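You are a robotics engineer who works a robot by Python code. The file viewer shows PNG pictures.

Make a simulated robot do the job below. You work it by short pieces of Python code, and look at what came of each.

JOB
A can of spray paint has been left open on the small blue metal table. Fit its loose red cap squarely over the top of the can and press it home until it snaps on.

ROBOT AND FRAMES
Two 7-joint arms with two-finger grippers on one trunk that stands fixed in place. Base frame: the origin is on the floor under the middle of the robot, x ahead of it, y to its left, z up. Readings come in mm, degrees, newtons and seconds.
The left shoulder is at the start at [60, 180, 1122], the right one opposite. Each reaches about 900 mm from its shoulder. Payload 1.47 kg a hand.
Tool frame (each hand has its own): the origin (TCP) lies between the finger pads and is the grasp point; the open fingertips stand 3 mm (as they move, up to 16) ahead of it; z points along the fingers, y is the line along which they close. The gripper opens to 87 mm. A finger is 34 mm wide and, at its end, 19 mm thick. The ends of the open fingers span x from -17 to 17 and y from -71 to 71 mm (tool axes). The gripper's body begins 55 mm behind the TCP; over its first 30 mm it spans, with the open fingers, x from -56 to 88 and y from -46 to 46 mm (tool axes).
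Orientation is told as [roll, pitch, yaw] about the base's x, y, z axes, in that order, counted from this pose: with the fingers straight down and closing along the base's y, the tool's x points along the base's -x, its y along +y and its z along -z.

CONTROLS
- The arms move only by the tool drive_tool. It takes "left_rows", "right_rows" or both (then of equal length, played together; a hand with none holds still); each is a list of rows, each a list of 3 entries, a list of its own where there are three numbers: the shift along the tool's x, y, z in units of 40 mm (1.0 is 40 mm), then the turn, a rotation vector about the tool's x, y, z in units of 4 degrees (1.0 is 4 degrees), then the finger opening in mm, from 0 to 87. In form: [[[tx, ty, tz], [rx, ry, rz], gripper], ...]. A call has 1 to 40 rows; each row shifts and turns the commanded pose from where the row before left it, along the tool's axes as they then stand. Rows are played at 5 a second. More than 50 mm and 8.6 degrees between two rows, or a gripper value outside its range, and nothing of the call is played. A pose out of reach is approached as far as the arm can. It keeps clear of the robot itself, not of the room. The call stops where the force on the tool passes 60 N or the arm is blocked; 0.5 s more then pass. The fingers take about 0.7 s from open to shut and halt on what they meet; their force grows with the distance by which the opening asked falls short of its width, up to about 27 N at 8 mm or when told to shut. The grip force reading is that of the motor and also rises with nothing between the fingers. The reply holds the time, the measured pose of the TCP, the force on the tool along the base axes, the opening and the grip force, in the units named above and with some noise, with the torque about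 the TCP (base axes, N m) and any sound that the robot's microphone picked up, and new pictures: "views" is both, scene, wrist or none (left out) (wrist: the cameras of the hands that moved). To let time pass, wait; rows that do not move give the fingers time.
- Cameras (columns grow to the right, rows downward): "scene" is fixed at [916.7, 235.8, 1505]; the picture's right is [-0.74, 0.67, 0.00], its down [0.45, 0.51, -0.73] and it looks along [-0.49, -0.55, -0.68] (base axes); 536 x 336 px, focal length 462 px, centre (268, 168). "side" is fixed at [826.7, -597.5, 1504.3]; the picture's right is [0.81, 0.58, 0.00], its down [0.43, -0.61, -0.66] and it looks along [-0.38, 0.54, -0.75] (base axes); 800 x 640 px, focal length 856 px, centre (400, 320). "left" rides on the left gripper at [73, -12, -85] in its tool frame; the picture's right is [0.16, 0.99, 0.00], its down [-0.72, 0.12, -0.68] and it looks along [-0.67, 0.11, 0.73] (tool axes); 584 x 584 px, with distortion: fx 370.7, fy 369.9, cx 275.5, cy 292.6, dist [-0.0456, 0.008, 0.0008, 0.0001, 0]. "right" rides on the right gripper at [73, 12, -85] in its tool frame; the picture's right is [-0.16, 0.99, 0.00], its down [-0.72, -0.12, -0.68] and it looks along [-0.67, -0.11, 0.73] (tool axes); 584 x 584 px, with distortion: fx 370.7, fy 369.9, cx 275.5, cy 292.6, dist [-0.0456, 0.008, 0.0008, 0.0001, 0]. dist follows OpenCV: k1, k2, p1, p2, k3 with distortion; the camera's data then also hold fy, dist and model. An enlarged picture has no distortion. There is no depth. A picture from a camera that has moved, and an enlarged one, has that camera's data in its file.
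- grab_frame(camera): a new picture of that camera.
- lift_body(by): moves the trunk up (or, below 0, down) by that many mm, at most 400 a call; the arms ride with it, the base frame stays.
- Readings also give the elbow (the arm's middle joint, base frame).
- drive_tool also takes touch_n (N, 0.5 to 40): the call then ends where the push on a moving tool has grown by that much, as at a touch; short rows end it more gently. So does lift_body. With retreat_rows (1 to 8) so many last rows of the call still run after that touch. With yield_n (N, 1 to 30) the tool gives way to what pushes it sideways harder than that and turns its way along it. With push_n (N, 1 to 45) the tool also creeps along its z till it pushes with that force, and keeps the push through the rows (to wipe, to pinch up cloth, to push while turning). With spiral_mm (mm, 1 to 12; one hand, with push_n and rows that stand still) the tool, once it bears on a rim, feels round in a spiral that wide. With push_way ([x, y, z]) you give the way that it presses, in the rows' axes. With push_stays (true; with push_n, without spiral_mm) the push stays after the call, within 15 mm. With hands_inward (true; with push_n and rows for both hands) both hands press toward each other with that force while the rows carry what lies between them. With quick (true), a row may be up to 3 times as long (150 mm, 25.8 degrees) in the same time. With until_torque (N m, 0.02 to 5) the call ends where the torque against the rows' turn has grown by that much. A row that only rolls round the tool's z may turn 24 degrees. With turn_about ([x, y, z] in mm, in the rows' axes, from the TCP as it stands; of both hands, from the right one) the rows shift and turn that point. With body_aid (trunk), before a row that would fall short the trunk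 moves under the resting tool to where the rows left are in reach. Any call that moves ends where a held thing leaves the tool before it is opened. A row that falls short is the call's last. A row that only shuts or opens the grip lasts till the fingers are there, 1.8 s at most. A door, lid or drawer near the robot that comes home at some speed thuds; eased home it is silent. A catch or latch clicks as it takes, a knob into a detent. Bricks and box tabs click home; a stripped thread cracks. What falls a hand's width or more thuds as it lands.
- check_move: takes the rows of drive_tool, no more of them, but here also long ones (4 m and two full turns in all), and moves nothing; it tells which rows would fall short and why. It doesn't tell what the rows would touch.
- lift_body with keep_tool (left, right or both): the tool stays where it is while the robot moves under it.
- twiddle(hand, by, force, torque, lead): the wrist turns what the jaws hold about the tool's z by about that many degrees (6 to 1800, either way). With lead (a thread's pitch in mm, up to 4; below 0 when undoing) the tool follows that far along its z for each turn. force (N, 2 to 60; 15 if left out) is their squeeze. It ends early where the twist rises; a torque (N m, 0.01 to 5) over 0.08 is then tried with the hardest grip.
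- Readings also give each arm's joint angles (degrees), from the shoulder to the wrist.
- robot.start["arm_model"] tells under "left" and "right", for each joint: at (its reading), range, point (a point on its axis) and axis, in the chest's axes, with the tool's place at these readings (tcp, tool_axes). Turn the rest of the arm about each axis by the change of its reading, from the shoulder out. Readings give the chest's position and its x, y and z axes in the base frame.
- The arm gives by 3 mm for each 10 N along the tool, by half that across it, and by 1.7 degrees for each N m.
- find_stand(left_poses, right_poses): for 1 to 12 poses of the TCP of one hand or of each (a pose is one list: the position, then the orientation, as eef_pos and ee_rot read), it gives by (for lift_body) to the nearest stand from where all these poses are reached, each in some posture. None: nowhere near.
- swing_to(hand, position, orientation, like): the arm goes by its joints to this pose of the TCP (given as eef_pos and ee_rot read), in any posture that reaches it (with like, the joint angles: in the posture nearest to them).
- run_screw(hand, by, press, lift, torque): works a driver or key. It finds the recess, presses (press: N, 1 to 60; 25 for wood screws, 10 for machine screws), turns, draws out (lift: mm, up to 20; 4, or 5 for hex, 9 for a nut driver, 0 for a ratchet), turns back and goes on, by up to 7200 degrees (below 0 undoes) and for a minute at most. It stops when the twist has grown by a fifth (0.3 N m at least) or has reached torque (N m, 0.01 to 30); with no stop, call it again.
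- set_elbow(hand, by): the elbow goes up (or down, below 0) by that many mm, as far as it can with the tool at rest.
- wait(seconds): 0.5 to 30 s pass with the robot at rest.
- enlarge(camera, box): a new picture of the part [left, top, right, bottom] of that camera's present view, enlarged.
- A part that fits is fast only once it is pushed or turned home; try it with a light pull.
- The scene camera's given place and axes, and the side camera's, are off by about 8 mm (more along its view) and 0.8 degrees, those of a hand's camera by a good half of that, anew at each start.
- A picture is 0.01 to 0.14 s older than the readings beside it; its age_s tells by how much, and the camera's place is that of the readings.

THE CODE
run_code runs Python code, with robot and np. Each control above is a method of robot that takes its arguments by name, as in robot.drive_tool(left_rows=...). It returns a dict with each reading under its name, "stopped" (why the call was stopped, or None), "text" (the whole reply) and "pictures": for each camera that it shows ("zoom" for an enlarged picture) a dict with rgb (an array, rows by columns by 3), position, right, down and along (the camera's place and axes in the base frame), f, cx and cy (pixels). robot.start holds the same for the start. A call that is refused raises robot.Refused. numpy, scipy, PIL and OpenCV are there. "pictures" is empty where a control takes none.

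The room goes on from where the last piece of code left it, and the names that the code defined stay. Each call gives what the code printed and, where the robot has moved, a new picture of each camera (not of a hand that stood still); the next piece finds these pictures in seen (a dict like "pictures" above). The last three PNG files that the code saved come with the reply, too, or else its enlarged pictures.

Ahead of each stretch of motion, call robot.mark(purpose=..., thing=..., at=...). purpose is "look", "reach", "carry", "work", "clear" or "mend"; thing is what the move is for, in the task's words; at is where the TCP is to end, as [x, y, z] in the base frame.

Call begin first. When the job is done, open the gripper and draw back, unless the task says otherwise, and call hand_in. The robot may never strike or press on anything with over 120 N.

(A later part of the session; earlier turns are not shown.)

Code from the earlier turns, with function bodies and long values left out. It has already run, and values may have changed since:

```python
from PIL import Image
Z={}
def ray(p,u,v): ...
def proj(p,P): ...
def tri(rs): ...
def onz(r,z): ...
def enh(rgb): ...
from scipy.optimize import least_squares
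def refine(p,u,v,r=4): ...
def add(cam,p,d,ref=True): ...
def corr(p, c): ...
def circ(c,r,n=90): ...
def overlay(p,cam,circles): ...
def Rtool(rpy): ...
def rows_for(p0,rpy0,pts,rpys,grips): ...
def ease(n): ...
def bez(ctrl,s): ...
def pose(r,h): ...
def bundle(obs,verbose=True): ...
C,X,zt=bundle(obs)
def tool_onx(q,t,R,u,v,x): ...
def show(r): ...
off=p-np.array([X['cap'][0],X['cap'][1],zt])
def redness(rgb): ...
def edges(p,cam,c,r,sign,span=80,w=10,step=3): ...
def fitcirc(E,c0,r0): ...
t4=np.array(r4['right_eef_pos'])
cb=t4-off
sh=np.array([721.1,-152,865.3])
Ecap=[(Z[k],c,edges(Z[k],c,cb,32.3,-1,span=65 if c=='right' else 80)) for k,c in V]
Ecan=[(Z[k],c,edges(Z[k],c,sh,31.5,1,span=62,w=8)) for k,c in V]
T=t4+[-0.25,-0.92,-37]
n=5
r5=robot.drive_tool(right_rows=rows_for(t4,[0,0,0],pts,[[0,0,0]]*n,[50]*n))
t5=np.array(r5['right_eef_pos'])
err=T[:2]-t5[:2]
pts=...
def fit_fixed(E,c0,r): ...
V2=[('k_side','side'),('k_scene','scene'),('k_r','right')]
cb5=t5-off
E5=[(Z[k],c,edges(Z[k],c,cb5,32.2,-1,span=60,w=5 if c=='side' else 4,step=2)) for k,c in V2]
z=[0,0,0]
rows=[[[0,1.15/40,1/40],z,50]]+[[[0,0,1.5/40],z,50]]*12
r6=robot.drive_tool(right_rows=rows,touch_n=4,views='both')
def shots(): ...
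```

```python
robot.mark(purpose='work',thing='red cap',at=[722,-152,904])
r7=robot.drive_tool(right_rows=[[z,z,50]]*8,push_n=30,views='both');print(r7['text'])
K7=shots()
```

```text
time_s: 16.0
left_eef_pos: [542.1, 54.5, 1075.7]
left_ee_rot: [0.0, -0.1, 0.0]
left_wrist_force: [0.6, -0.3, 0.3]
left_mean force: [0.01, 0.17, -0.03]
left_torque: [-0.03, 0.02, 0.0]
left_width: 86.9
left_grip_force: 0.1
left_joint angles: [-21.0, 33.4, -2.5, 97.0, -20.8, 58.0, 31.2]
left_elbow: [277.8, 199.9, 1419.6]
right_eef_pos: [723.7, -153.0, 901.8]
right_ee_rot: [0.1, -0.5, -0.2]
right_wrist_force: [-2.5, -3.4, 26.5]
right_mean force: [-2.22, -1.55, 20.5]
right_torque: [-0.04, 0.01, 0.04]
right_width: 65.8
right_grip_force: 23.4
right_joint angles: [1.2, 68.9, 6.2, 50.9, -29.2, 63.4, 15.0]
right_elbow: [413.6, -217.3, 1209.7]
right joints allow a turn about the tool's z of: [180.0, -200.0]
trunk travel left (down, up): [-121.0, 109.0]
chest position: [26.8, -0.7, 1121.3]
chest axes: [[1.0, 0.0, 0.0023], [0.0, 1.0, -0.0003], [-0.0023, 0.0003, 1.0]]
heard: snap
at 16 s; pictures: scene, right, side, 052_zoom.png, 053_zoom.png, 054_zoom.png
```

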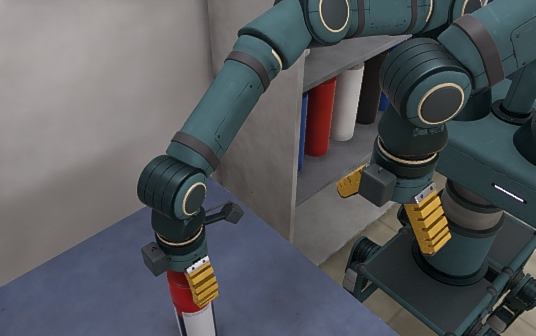

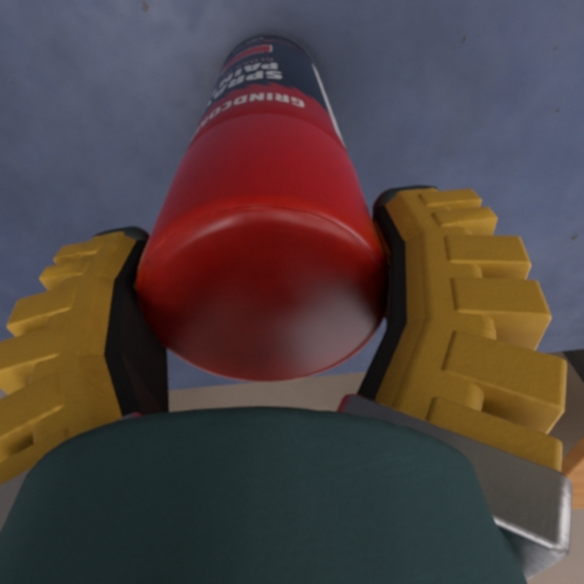

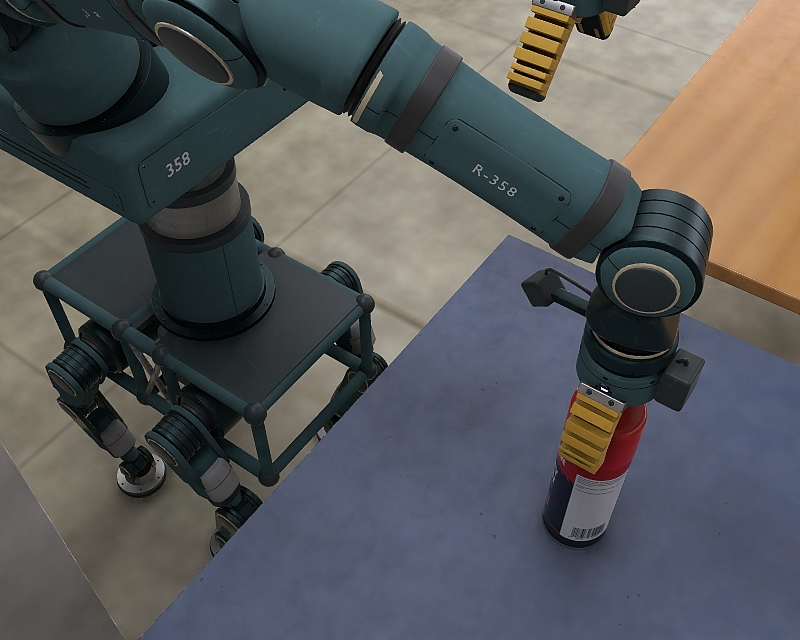

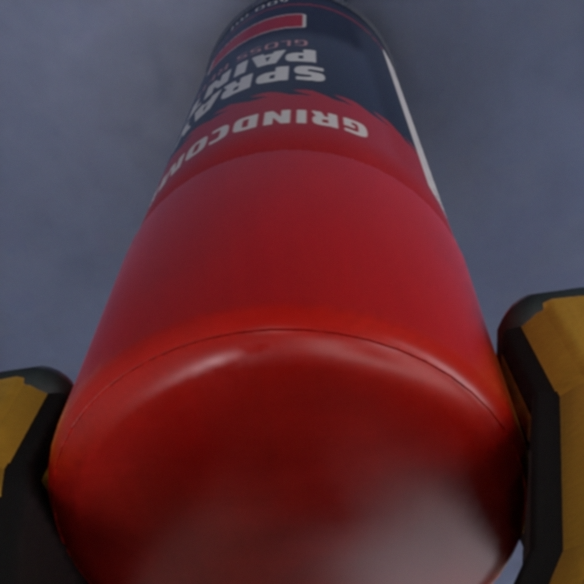

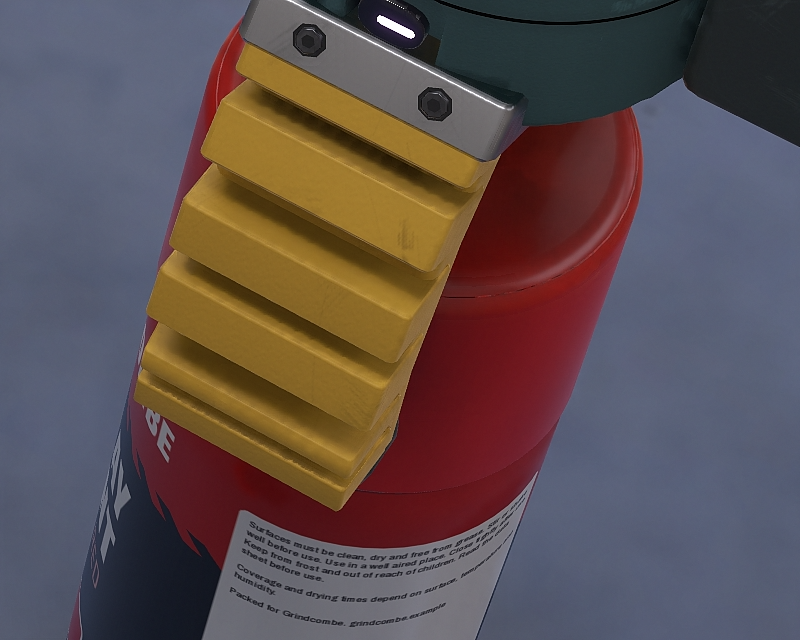

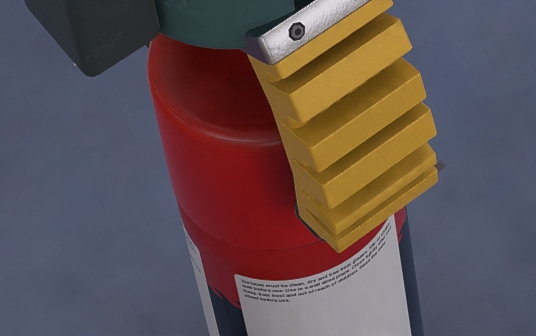

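```python
w=robot.wait(seconds=0.5);show(w);print(w.get('right_mean force'))
fz=w['right_wrist_force'][2]
up=max(fz,0)*0.33+5.5
robot.mark(purpose='work',thing='red cap',at=[723,-152.5,907])
n=6;s=np.diff(np.r_[0,ease(n)])
r8=robot.drive_tool(right_rows=[[[0,0,-float(up*k)/40],z,50] for k in s]+[[z,z,50]]*4,views='both');print(up);print(r8['text'])
K8=shots()
K8['base']=robot.enlarge(camera='side',box=[510,395,670,555])['pictures']['zoom']
Image.fromarray(np.hstack([Z['side_can']['rgb'][:,150:650],K8['base']['rgb'][:,150:650]])).save('a.png')
Image.fromarray(K8['k_scene']['rgb']).save('b.png')
```

```text
{'stopped': None, 'time_s': 16.5, 'right_eef_pos': [723.8, -153.1, 901.4], 'right_ee_rot': [0.1, -0.5, -0.2], 'right_wrist_force': [-2.6, -2.3, 25.2], 'right_torque': [-0.07, 0.05, 0.04], 'right_width': 65.8, 'right_grip_force': 23.0}
[-2.54, -2.23, 26.84]
13.816
time_s: 18.6
left_eef_pos: [543.3, 54.8, 1075.7]
left_ee_rot: [0.0, 0.0, 0.0]
left_wrist_force: [0.0, -0.4, 0.0]
left_mean force: [-0.04, 0.18, 0.12]
left_torque: [0.01, -0.02, 0.03]
left_width: 86.9
left_grip_force: 0.0
left_joint angles: [-21.0, 33.4, -2.5, 97.0, -20.8, 58.1, 31.2]
left_elbow: [277.8, 199.9, 1419.6]
right_eef_pos: [723.2, -152.9, 901.9]
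right_ee_rot: [-0.1, -0.3, -0.2]
right_wrist_force: [2.1, 0.7, 3.4]
right_mean force: [2.41, 0.31, 3.24]
right_torque: [-0.03, -0.16, 0.01]
right_width: 65.3
right_grip_force: 23.5
right_joint angles: [1.0, 68.4, 5.9, 51.8, -29.0, 63.3, 15.2]
right_elbow: [413.4, -218.5, 1214.8]
right joints allow a turn about the tool's z of: [180.0, -200.0]
trunk travel left (down, up): [-121.0, 109.0]
chest position: [30.5, 0.2, 1121.7]
chest axes: [[1.0, 0.0, 0.0001], [0.0, 1.0, -0.0001], [-0.0001, 0.0001, 1.0]]
at 19 s; pictures: scene, side, a.png, b.png
```

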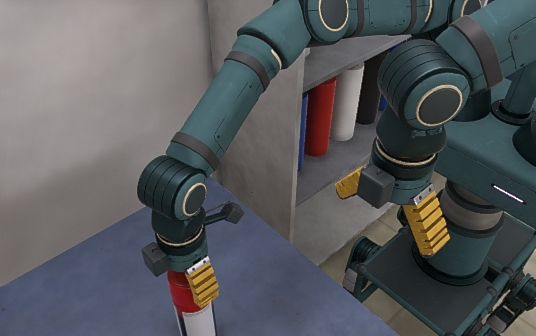

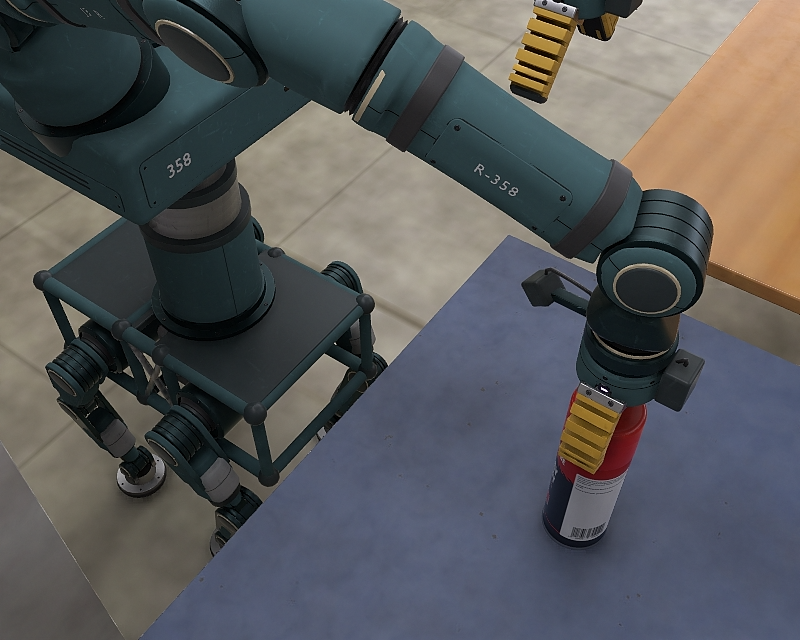

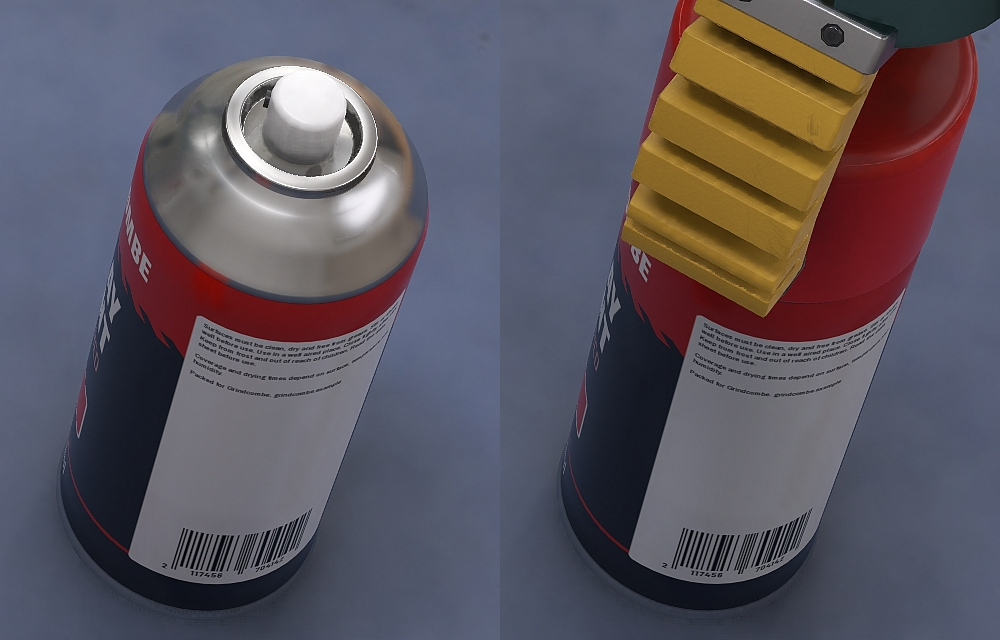

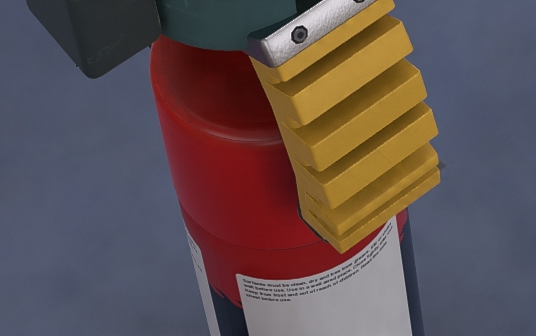

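```python
n=4;s=np.diff(np.r_[0,ease(n)])
r9=robot.drive_tool(right_rows=[[[0,0,-float(7.5*k)/40],z,50] for k in s]+[[z,z,50]]*4,views='both');print(r9['text'])
K9=shots()
K9['base']=robot.enlarge(camera='side',box=[510,395,670,555])['pictures']['zoom']
Image.fromarray(np.hstack([K8['base']['rgb'][:,150:650],K9['base']['rgb'][:,150:650]])).save('a.png')
Image.fromarray(np.hstack([K8['k_scene']['rgb'],K9['k_scene']['rgb']])).save('b.png')
```

```text
time_s: 20.3
left_eef_pos: [543.7, 54.7, 1075.4]
left_ee_rot: [0.0, 0.0, 0.0]
left_wrist_force: [-0.1, 0.1, -0.6]
left_mean force: [-0.24, 0.21, 0.12]
left_torque: [-0.01, 0.02, -0.05]
left_width: 86.9
left_grip_force: 0.0
left_joint angles: [-21.0, 33.4, -2.5, 97.0, -20.8, 58.1, 31.2]
left_elbow: [277.8, 199.9, 1419.6]
right_eef_pos: [721.9, -151.8, 906.1]
right_ee_rot: [-0.1, 0.2, -0.1]
right_wrist_force: [0.2, 0.4, -4.4]
right_mean force: [-0.16, 0.11, -4.01]
right_torque: [-0.01, -0.02, -0.03]
right_width: 65.3
right_grip_force: 23.8
right_joint angles: [0.9, 68.3, 6.0, 51.1, -28.7, 64.4, 14.9]
right_elbow: [408.5, -216.5, 1215.6]
right joints allow a turn about the tool's z of: [180.0, -200.0]
trunk travel left (down, up): [-121.0, 109.0]
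chest position: [30.9, -0.0, 1121.7]
chest axes: [[1.0, 0.0, -0.0003], [0.0, 1.0, 0.0001], [0.0003, -0.0001, 1.0]]
at 20 s; pictures: scene, right, side, a.png, b.png
```

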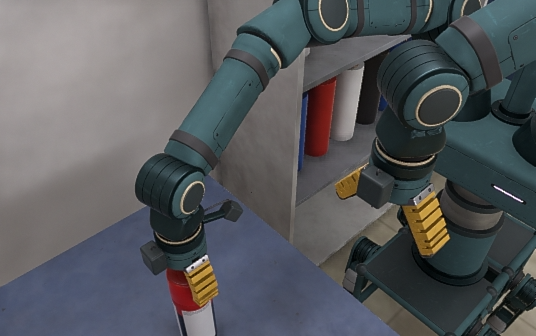

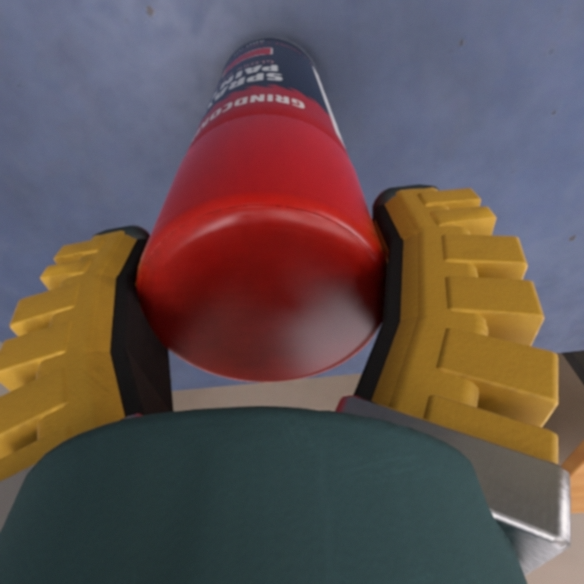

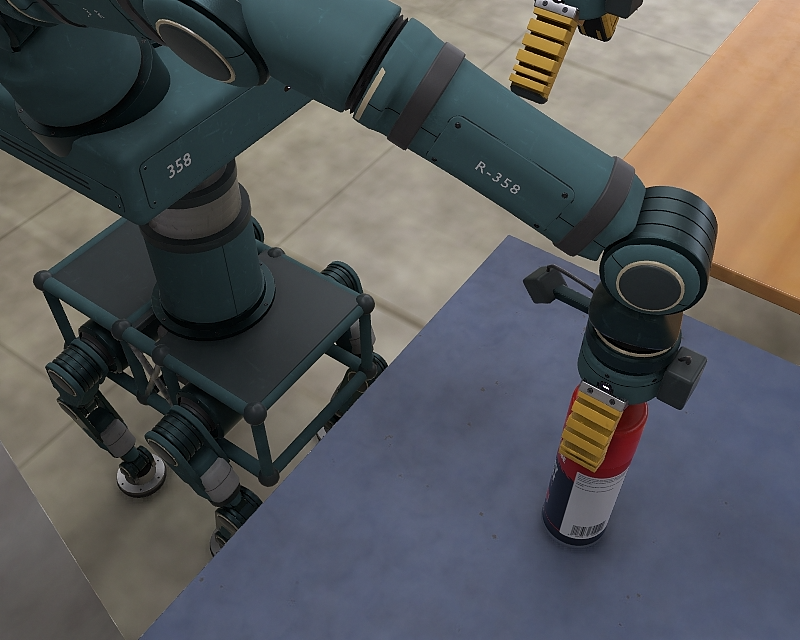

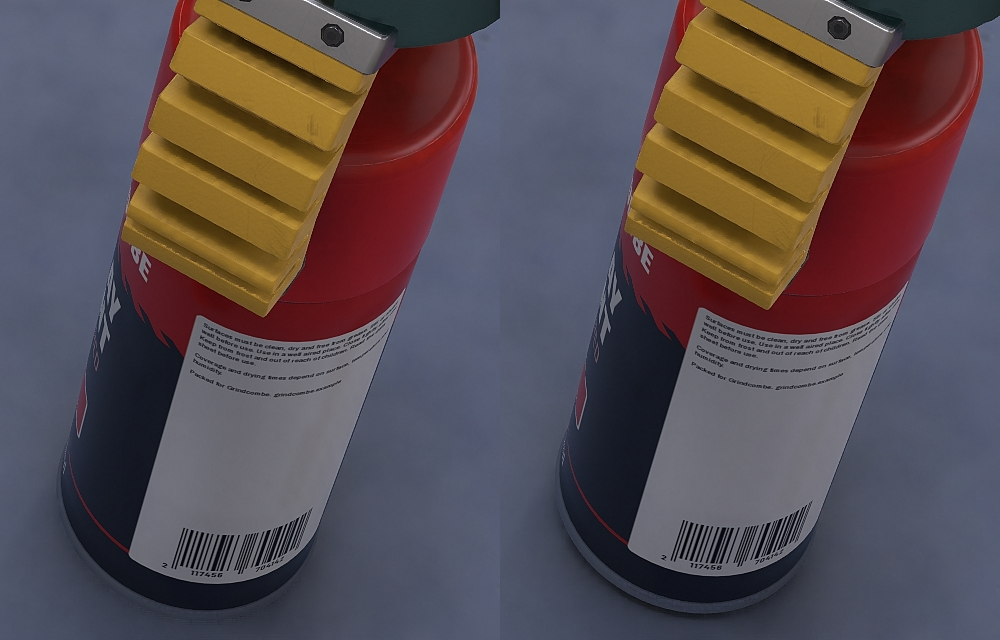

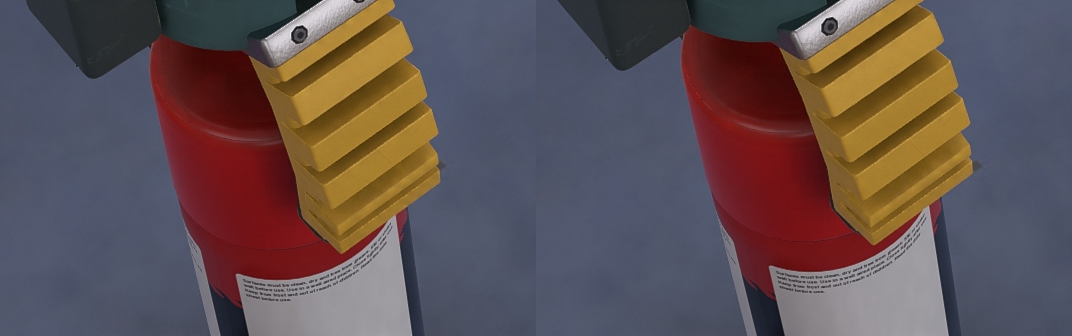

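```python
robot.mark(purpose='carry',thing='can of spray paint',at=[722,-152,902])
n=4;s=np.diff(np.r_[0,ease(n)])
r10=robot.drive_tool(right_rows=[[[0,0,float(6.2*k)/40],z,50] for k in s]);show(r10)
if r10['right_wrist_force'][2]>-2.5:
    E=[660,-215,1035]
    robot.mark(purpose='clear',thing='red cap',at=E)
    p=np.array(r10['right_eef_pos']);n=9
    pts=bez([p,p+[0,0,90],p+[0,0,120],E],ease(n))
    rows=[[z,z,g] for g in (62,70,80,87)]+rows_for(p,[0,0,0],pts,[[0,0,0]]*n,[87]*n)
    r11=robot.drive_tool(right_rows=rows,views='both');print(r11['text'])
    robot.enlarge(camera='side',box=[500,380,690,555])
    robot.enlarge(camera='scene',box=[130,256,250,331])
```

```text
{'stopped': None, 'time_s': 21.3, 'right_eef_pos': [722.0, -152.5, 901.8], 'right_ee_rot': [-0.1, 0.2, -0.1], 'right_wrist_force': [-1.0, -0.1, -1.1], 'right_torque': [0.0, 0.02, 0.02], 'right_width': 65.3, 'right_grip_force': 23.3}
time_s: 25.6
left_eef_pos: [543.6, 54.6, 1075.3]
left_ee_rot: [0.0, 0.0, 0.0]
left_wrist_force: [0.5, -0.2, 0.1]
left_torque: [0.02, 0.01, -0.02]
left_width: 86.9
left_grip_force: 0.0
left_joint angles: [-21.0, 33.4, -2.5, 97.0, -20.8, 58.1, 31.2]
left_elbow: [277.8, 199.9, 1419.6]
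right_eef_pos: [659.8, -214.4, 1033.1]
right_ee_rot: [-0.1, 0.1, -0.1]
right_wrist_force: [-0.5, -0.4, 0.1]
right_torque: [-0.03, 0.02, -0.01]
right_width: 86.6
right_grip_force: 0.1
right_joint angles: [3.0, 45.2, 5.8, 72.4, -26.8, 65.7, 13.2]
right_elbow: [343.3, -268.3, 1337.8]
right joints allow a turn about the tool's z of: [200.0, -200.0]
trunk travel left (down, up): [-121.0, 109.0]
chest position: [30.8, -0.0, 1121.7]
chest axes: [[1.0, -0.0001, -0.0002], [0.0001, 1.0, 0.0001], [0.0002, -0.0001, 1.0]]
at 26 s; pictures: scene, right, side, 071_zoom.png, 072_zoom.png
```

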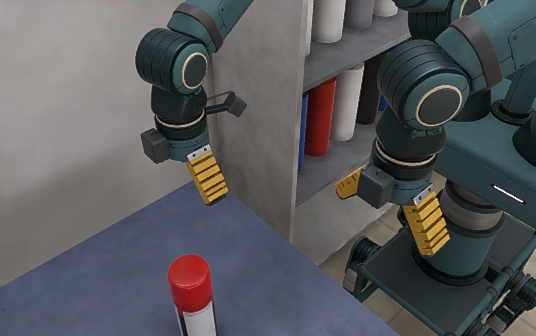

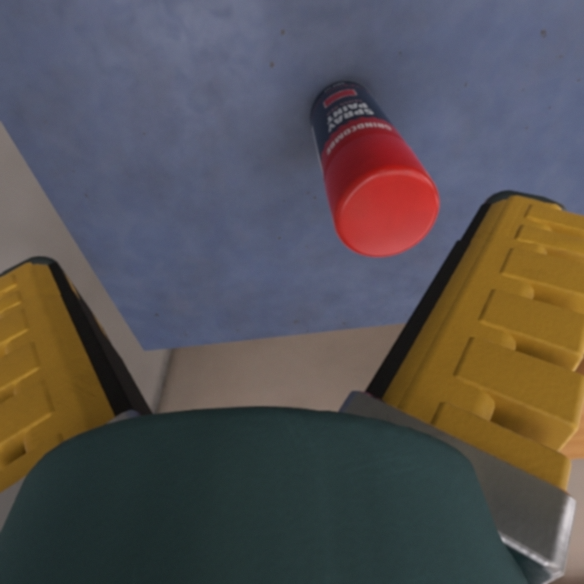

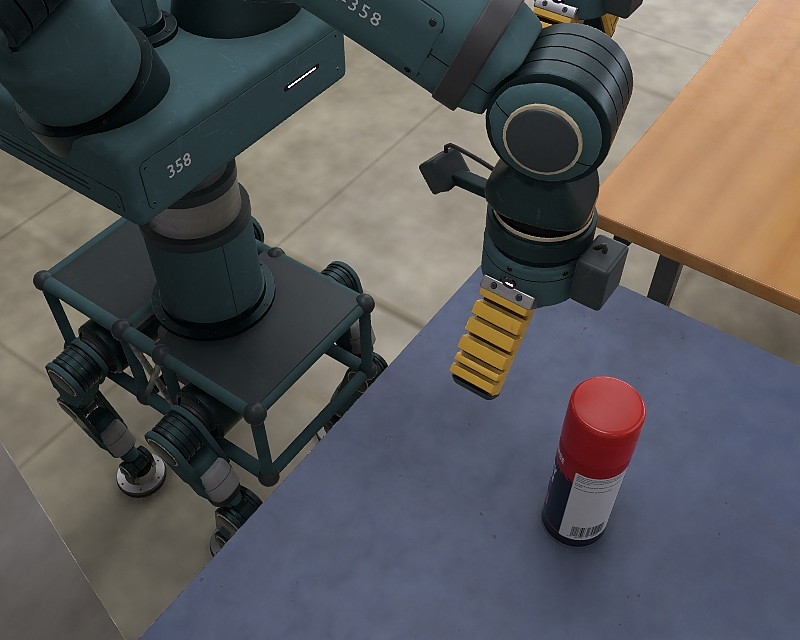

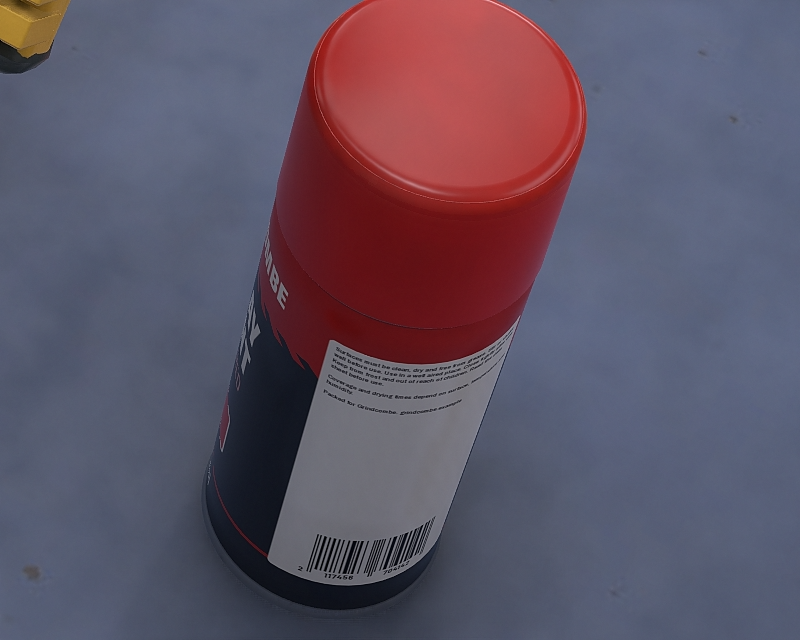

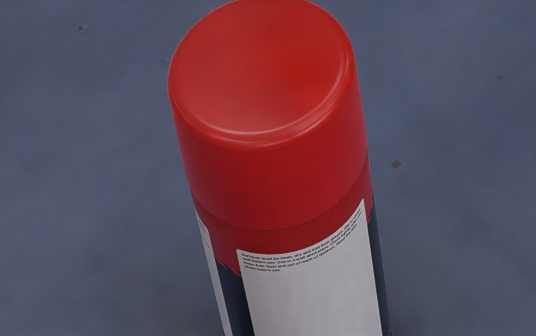

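Request:
hand_in()

```text
Handed in.
```

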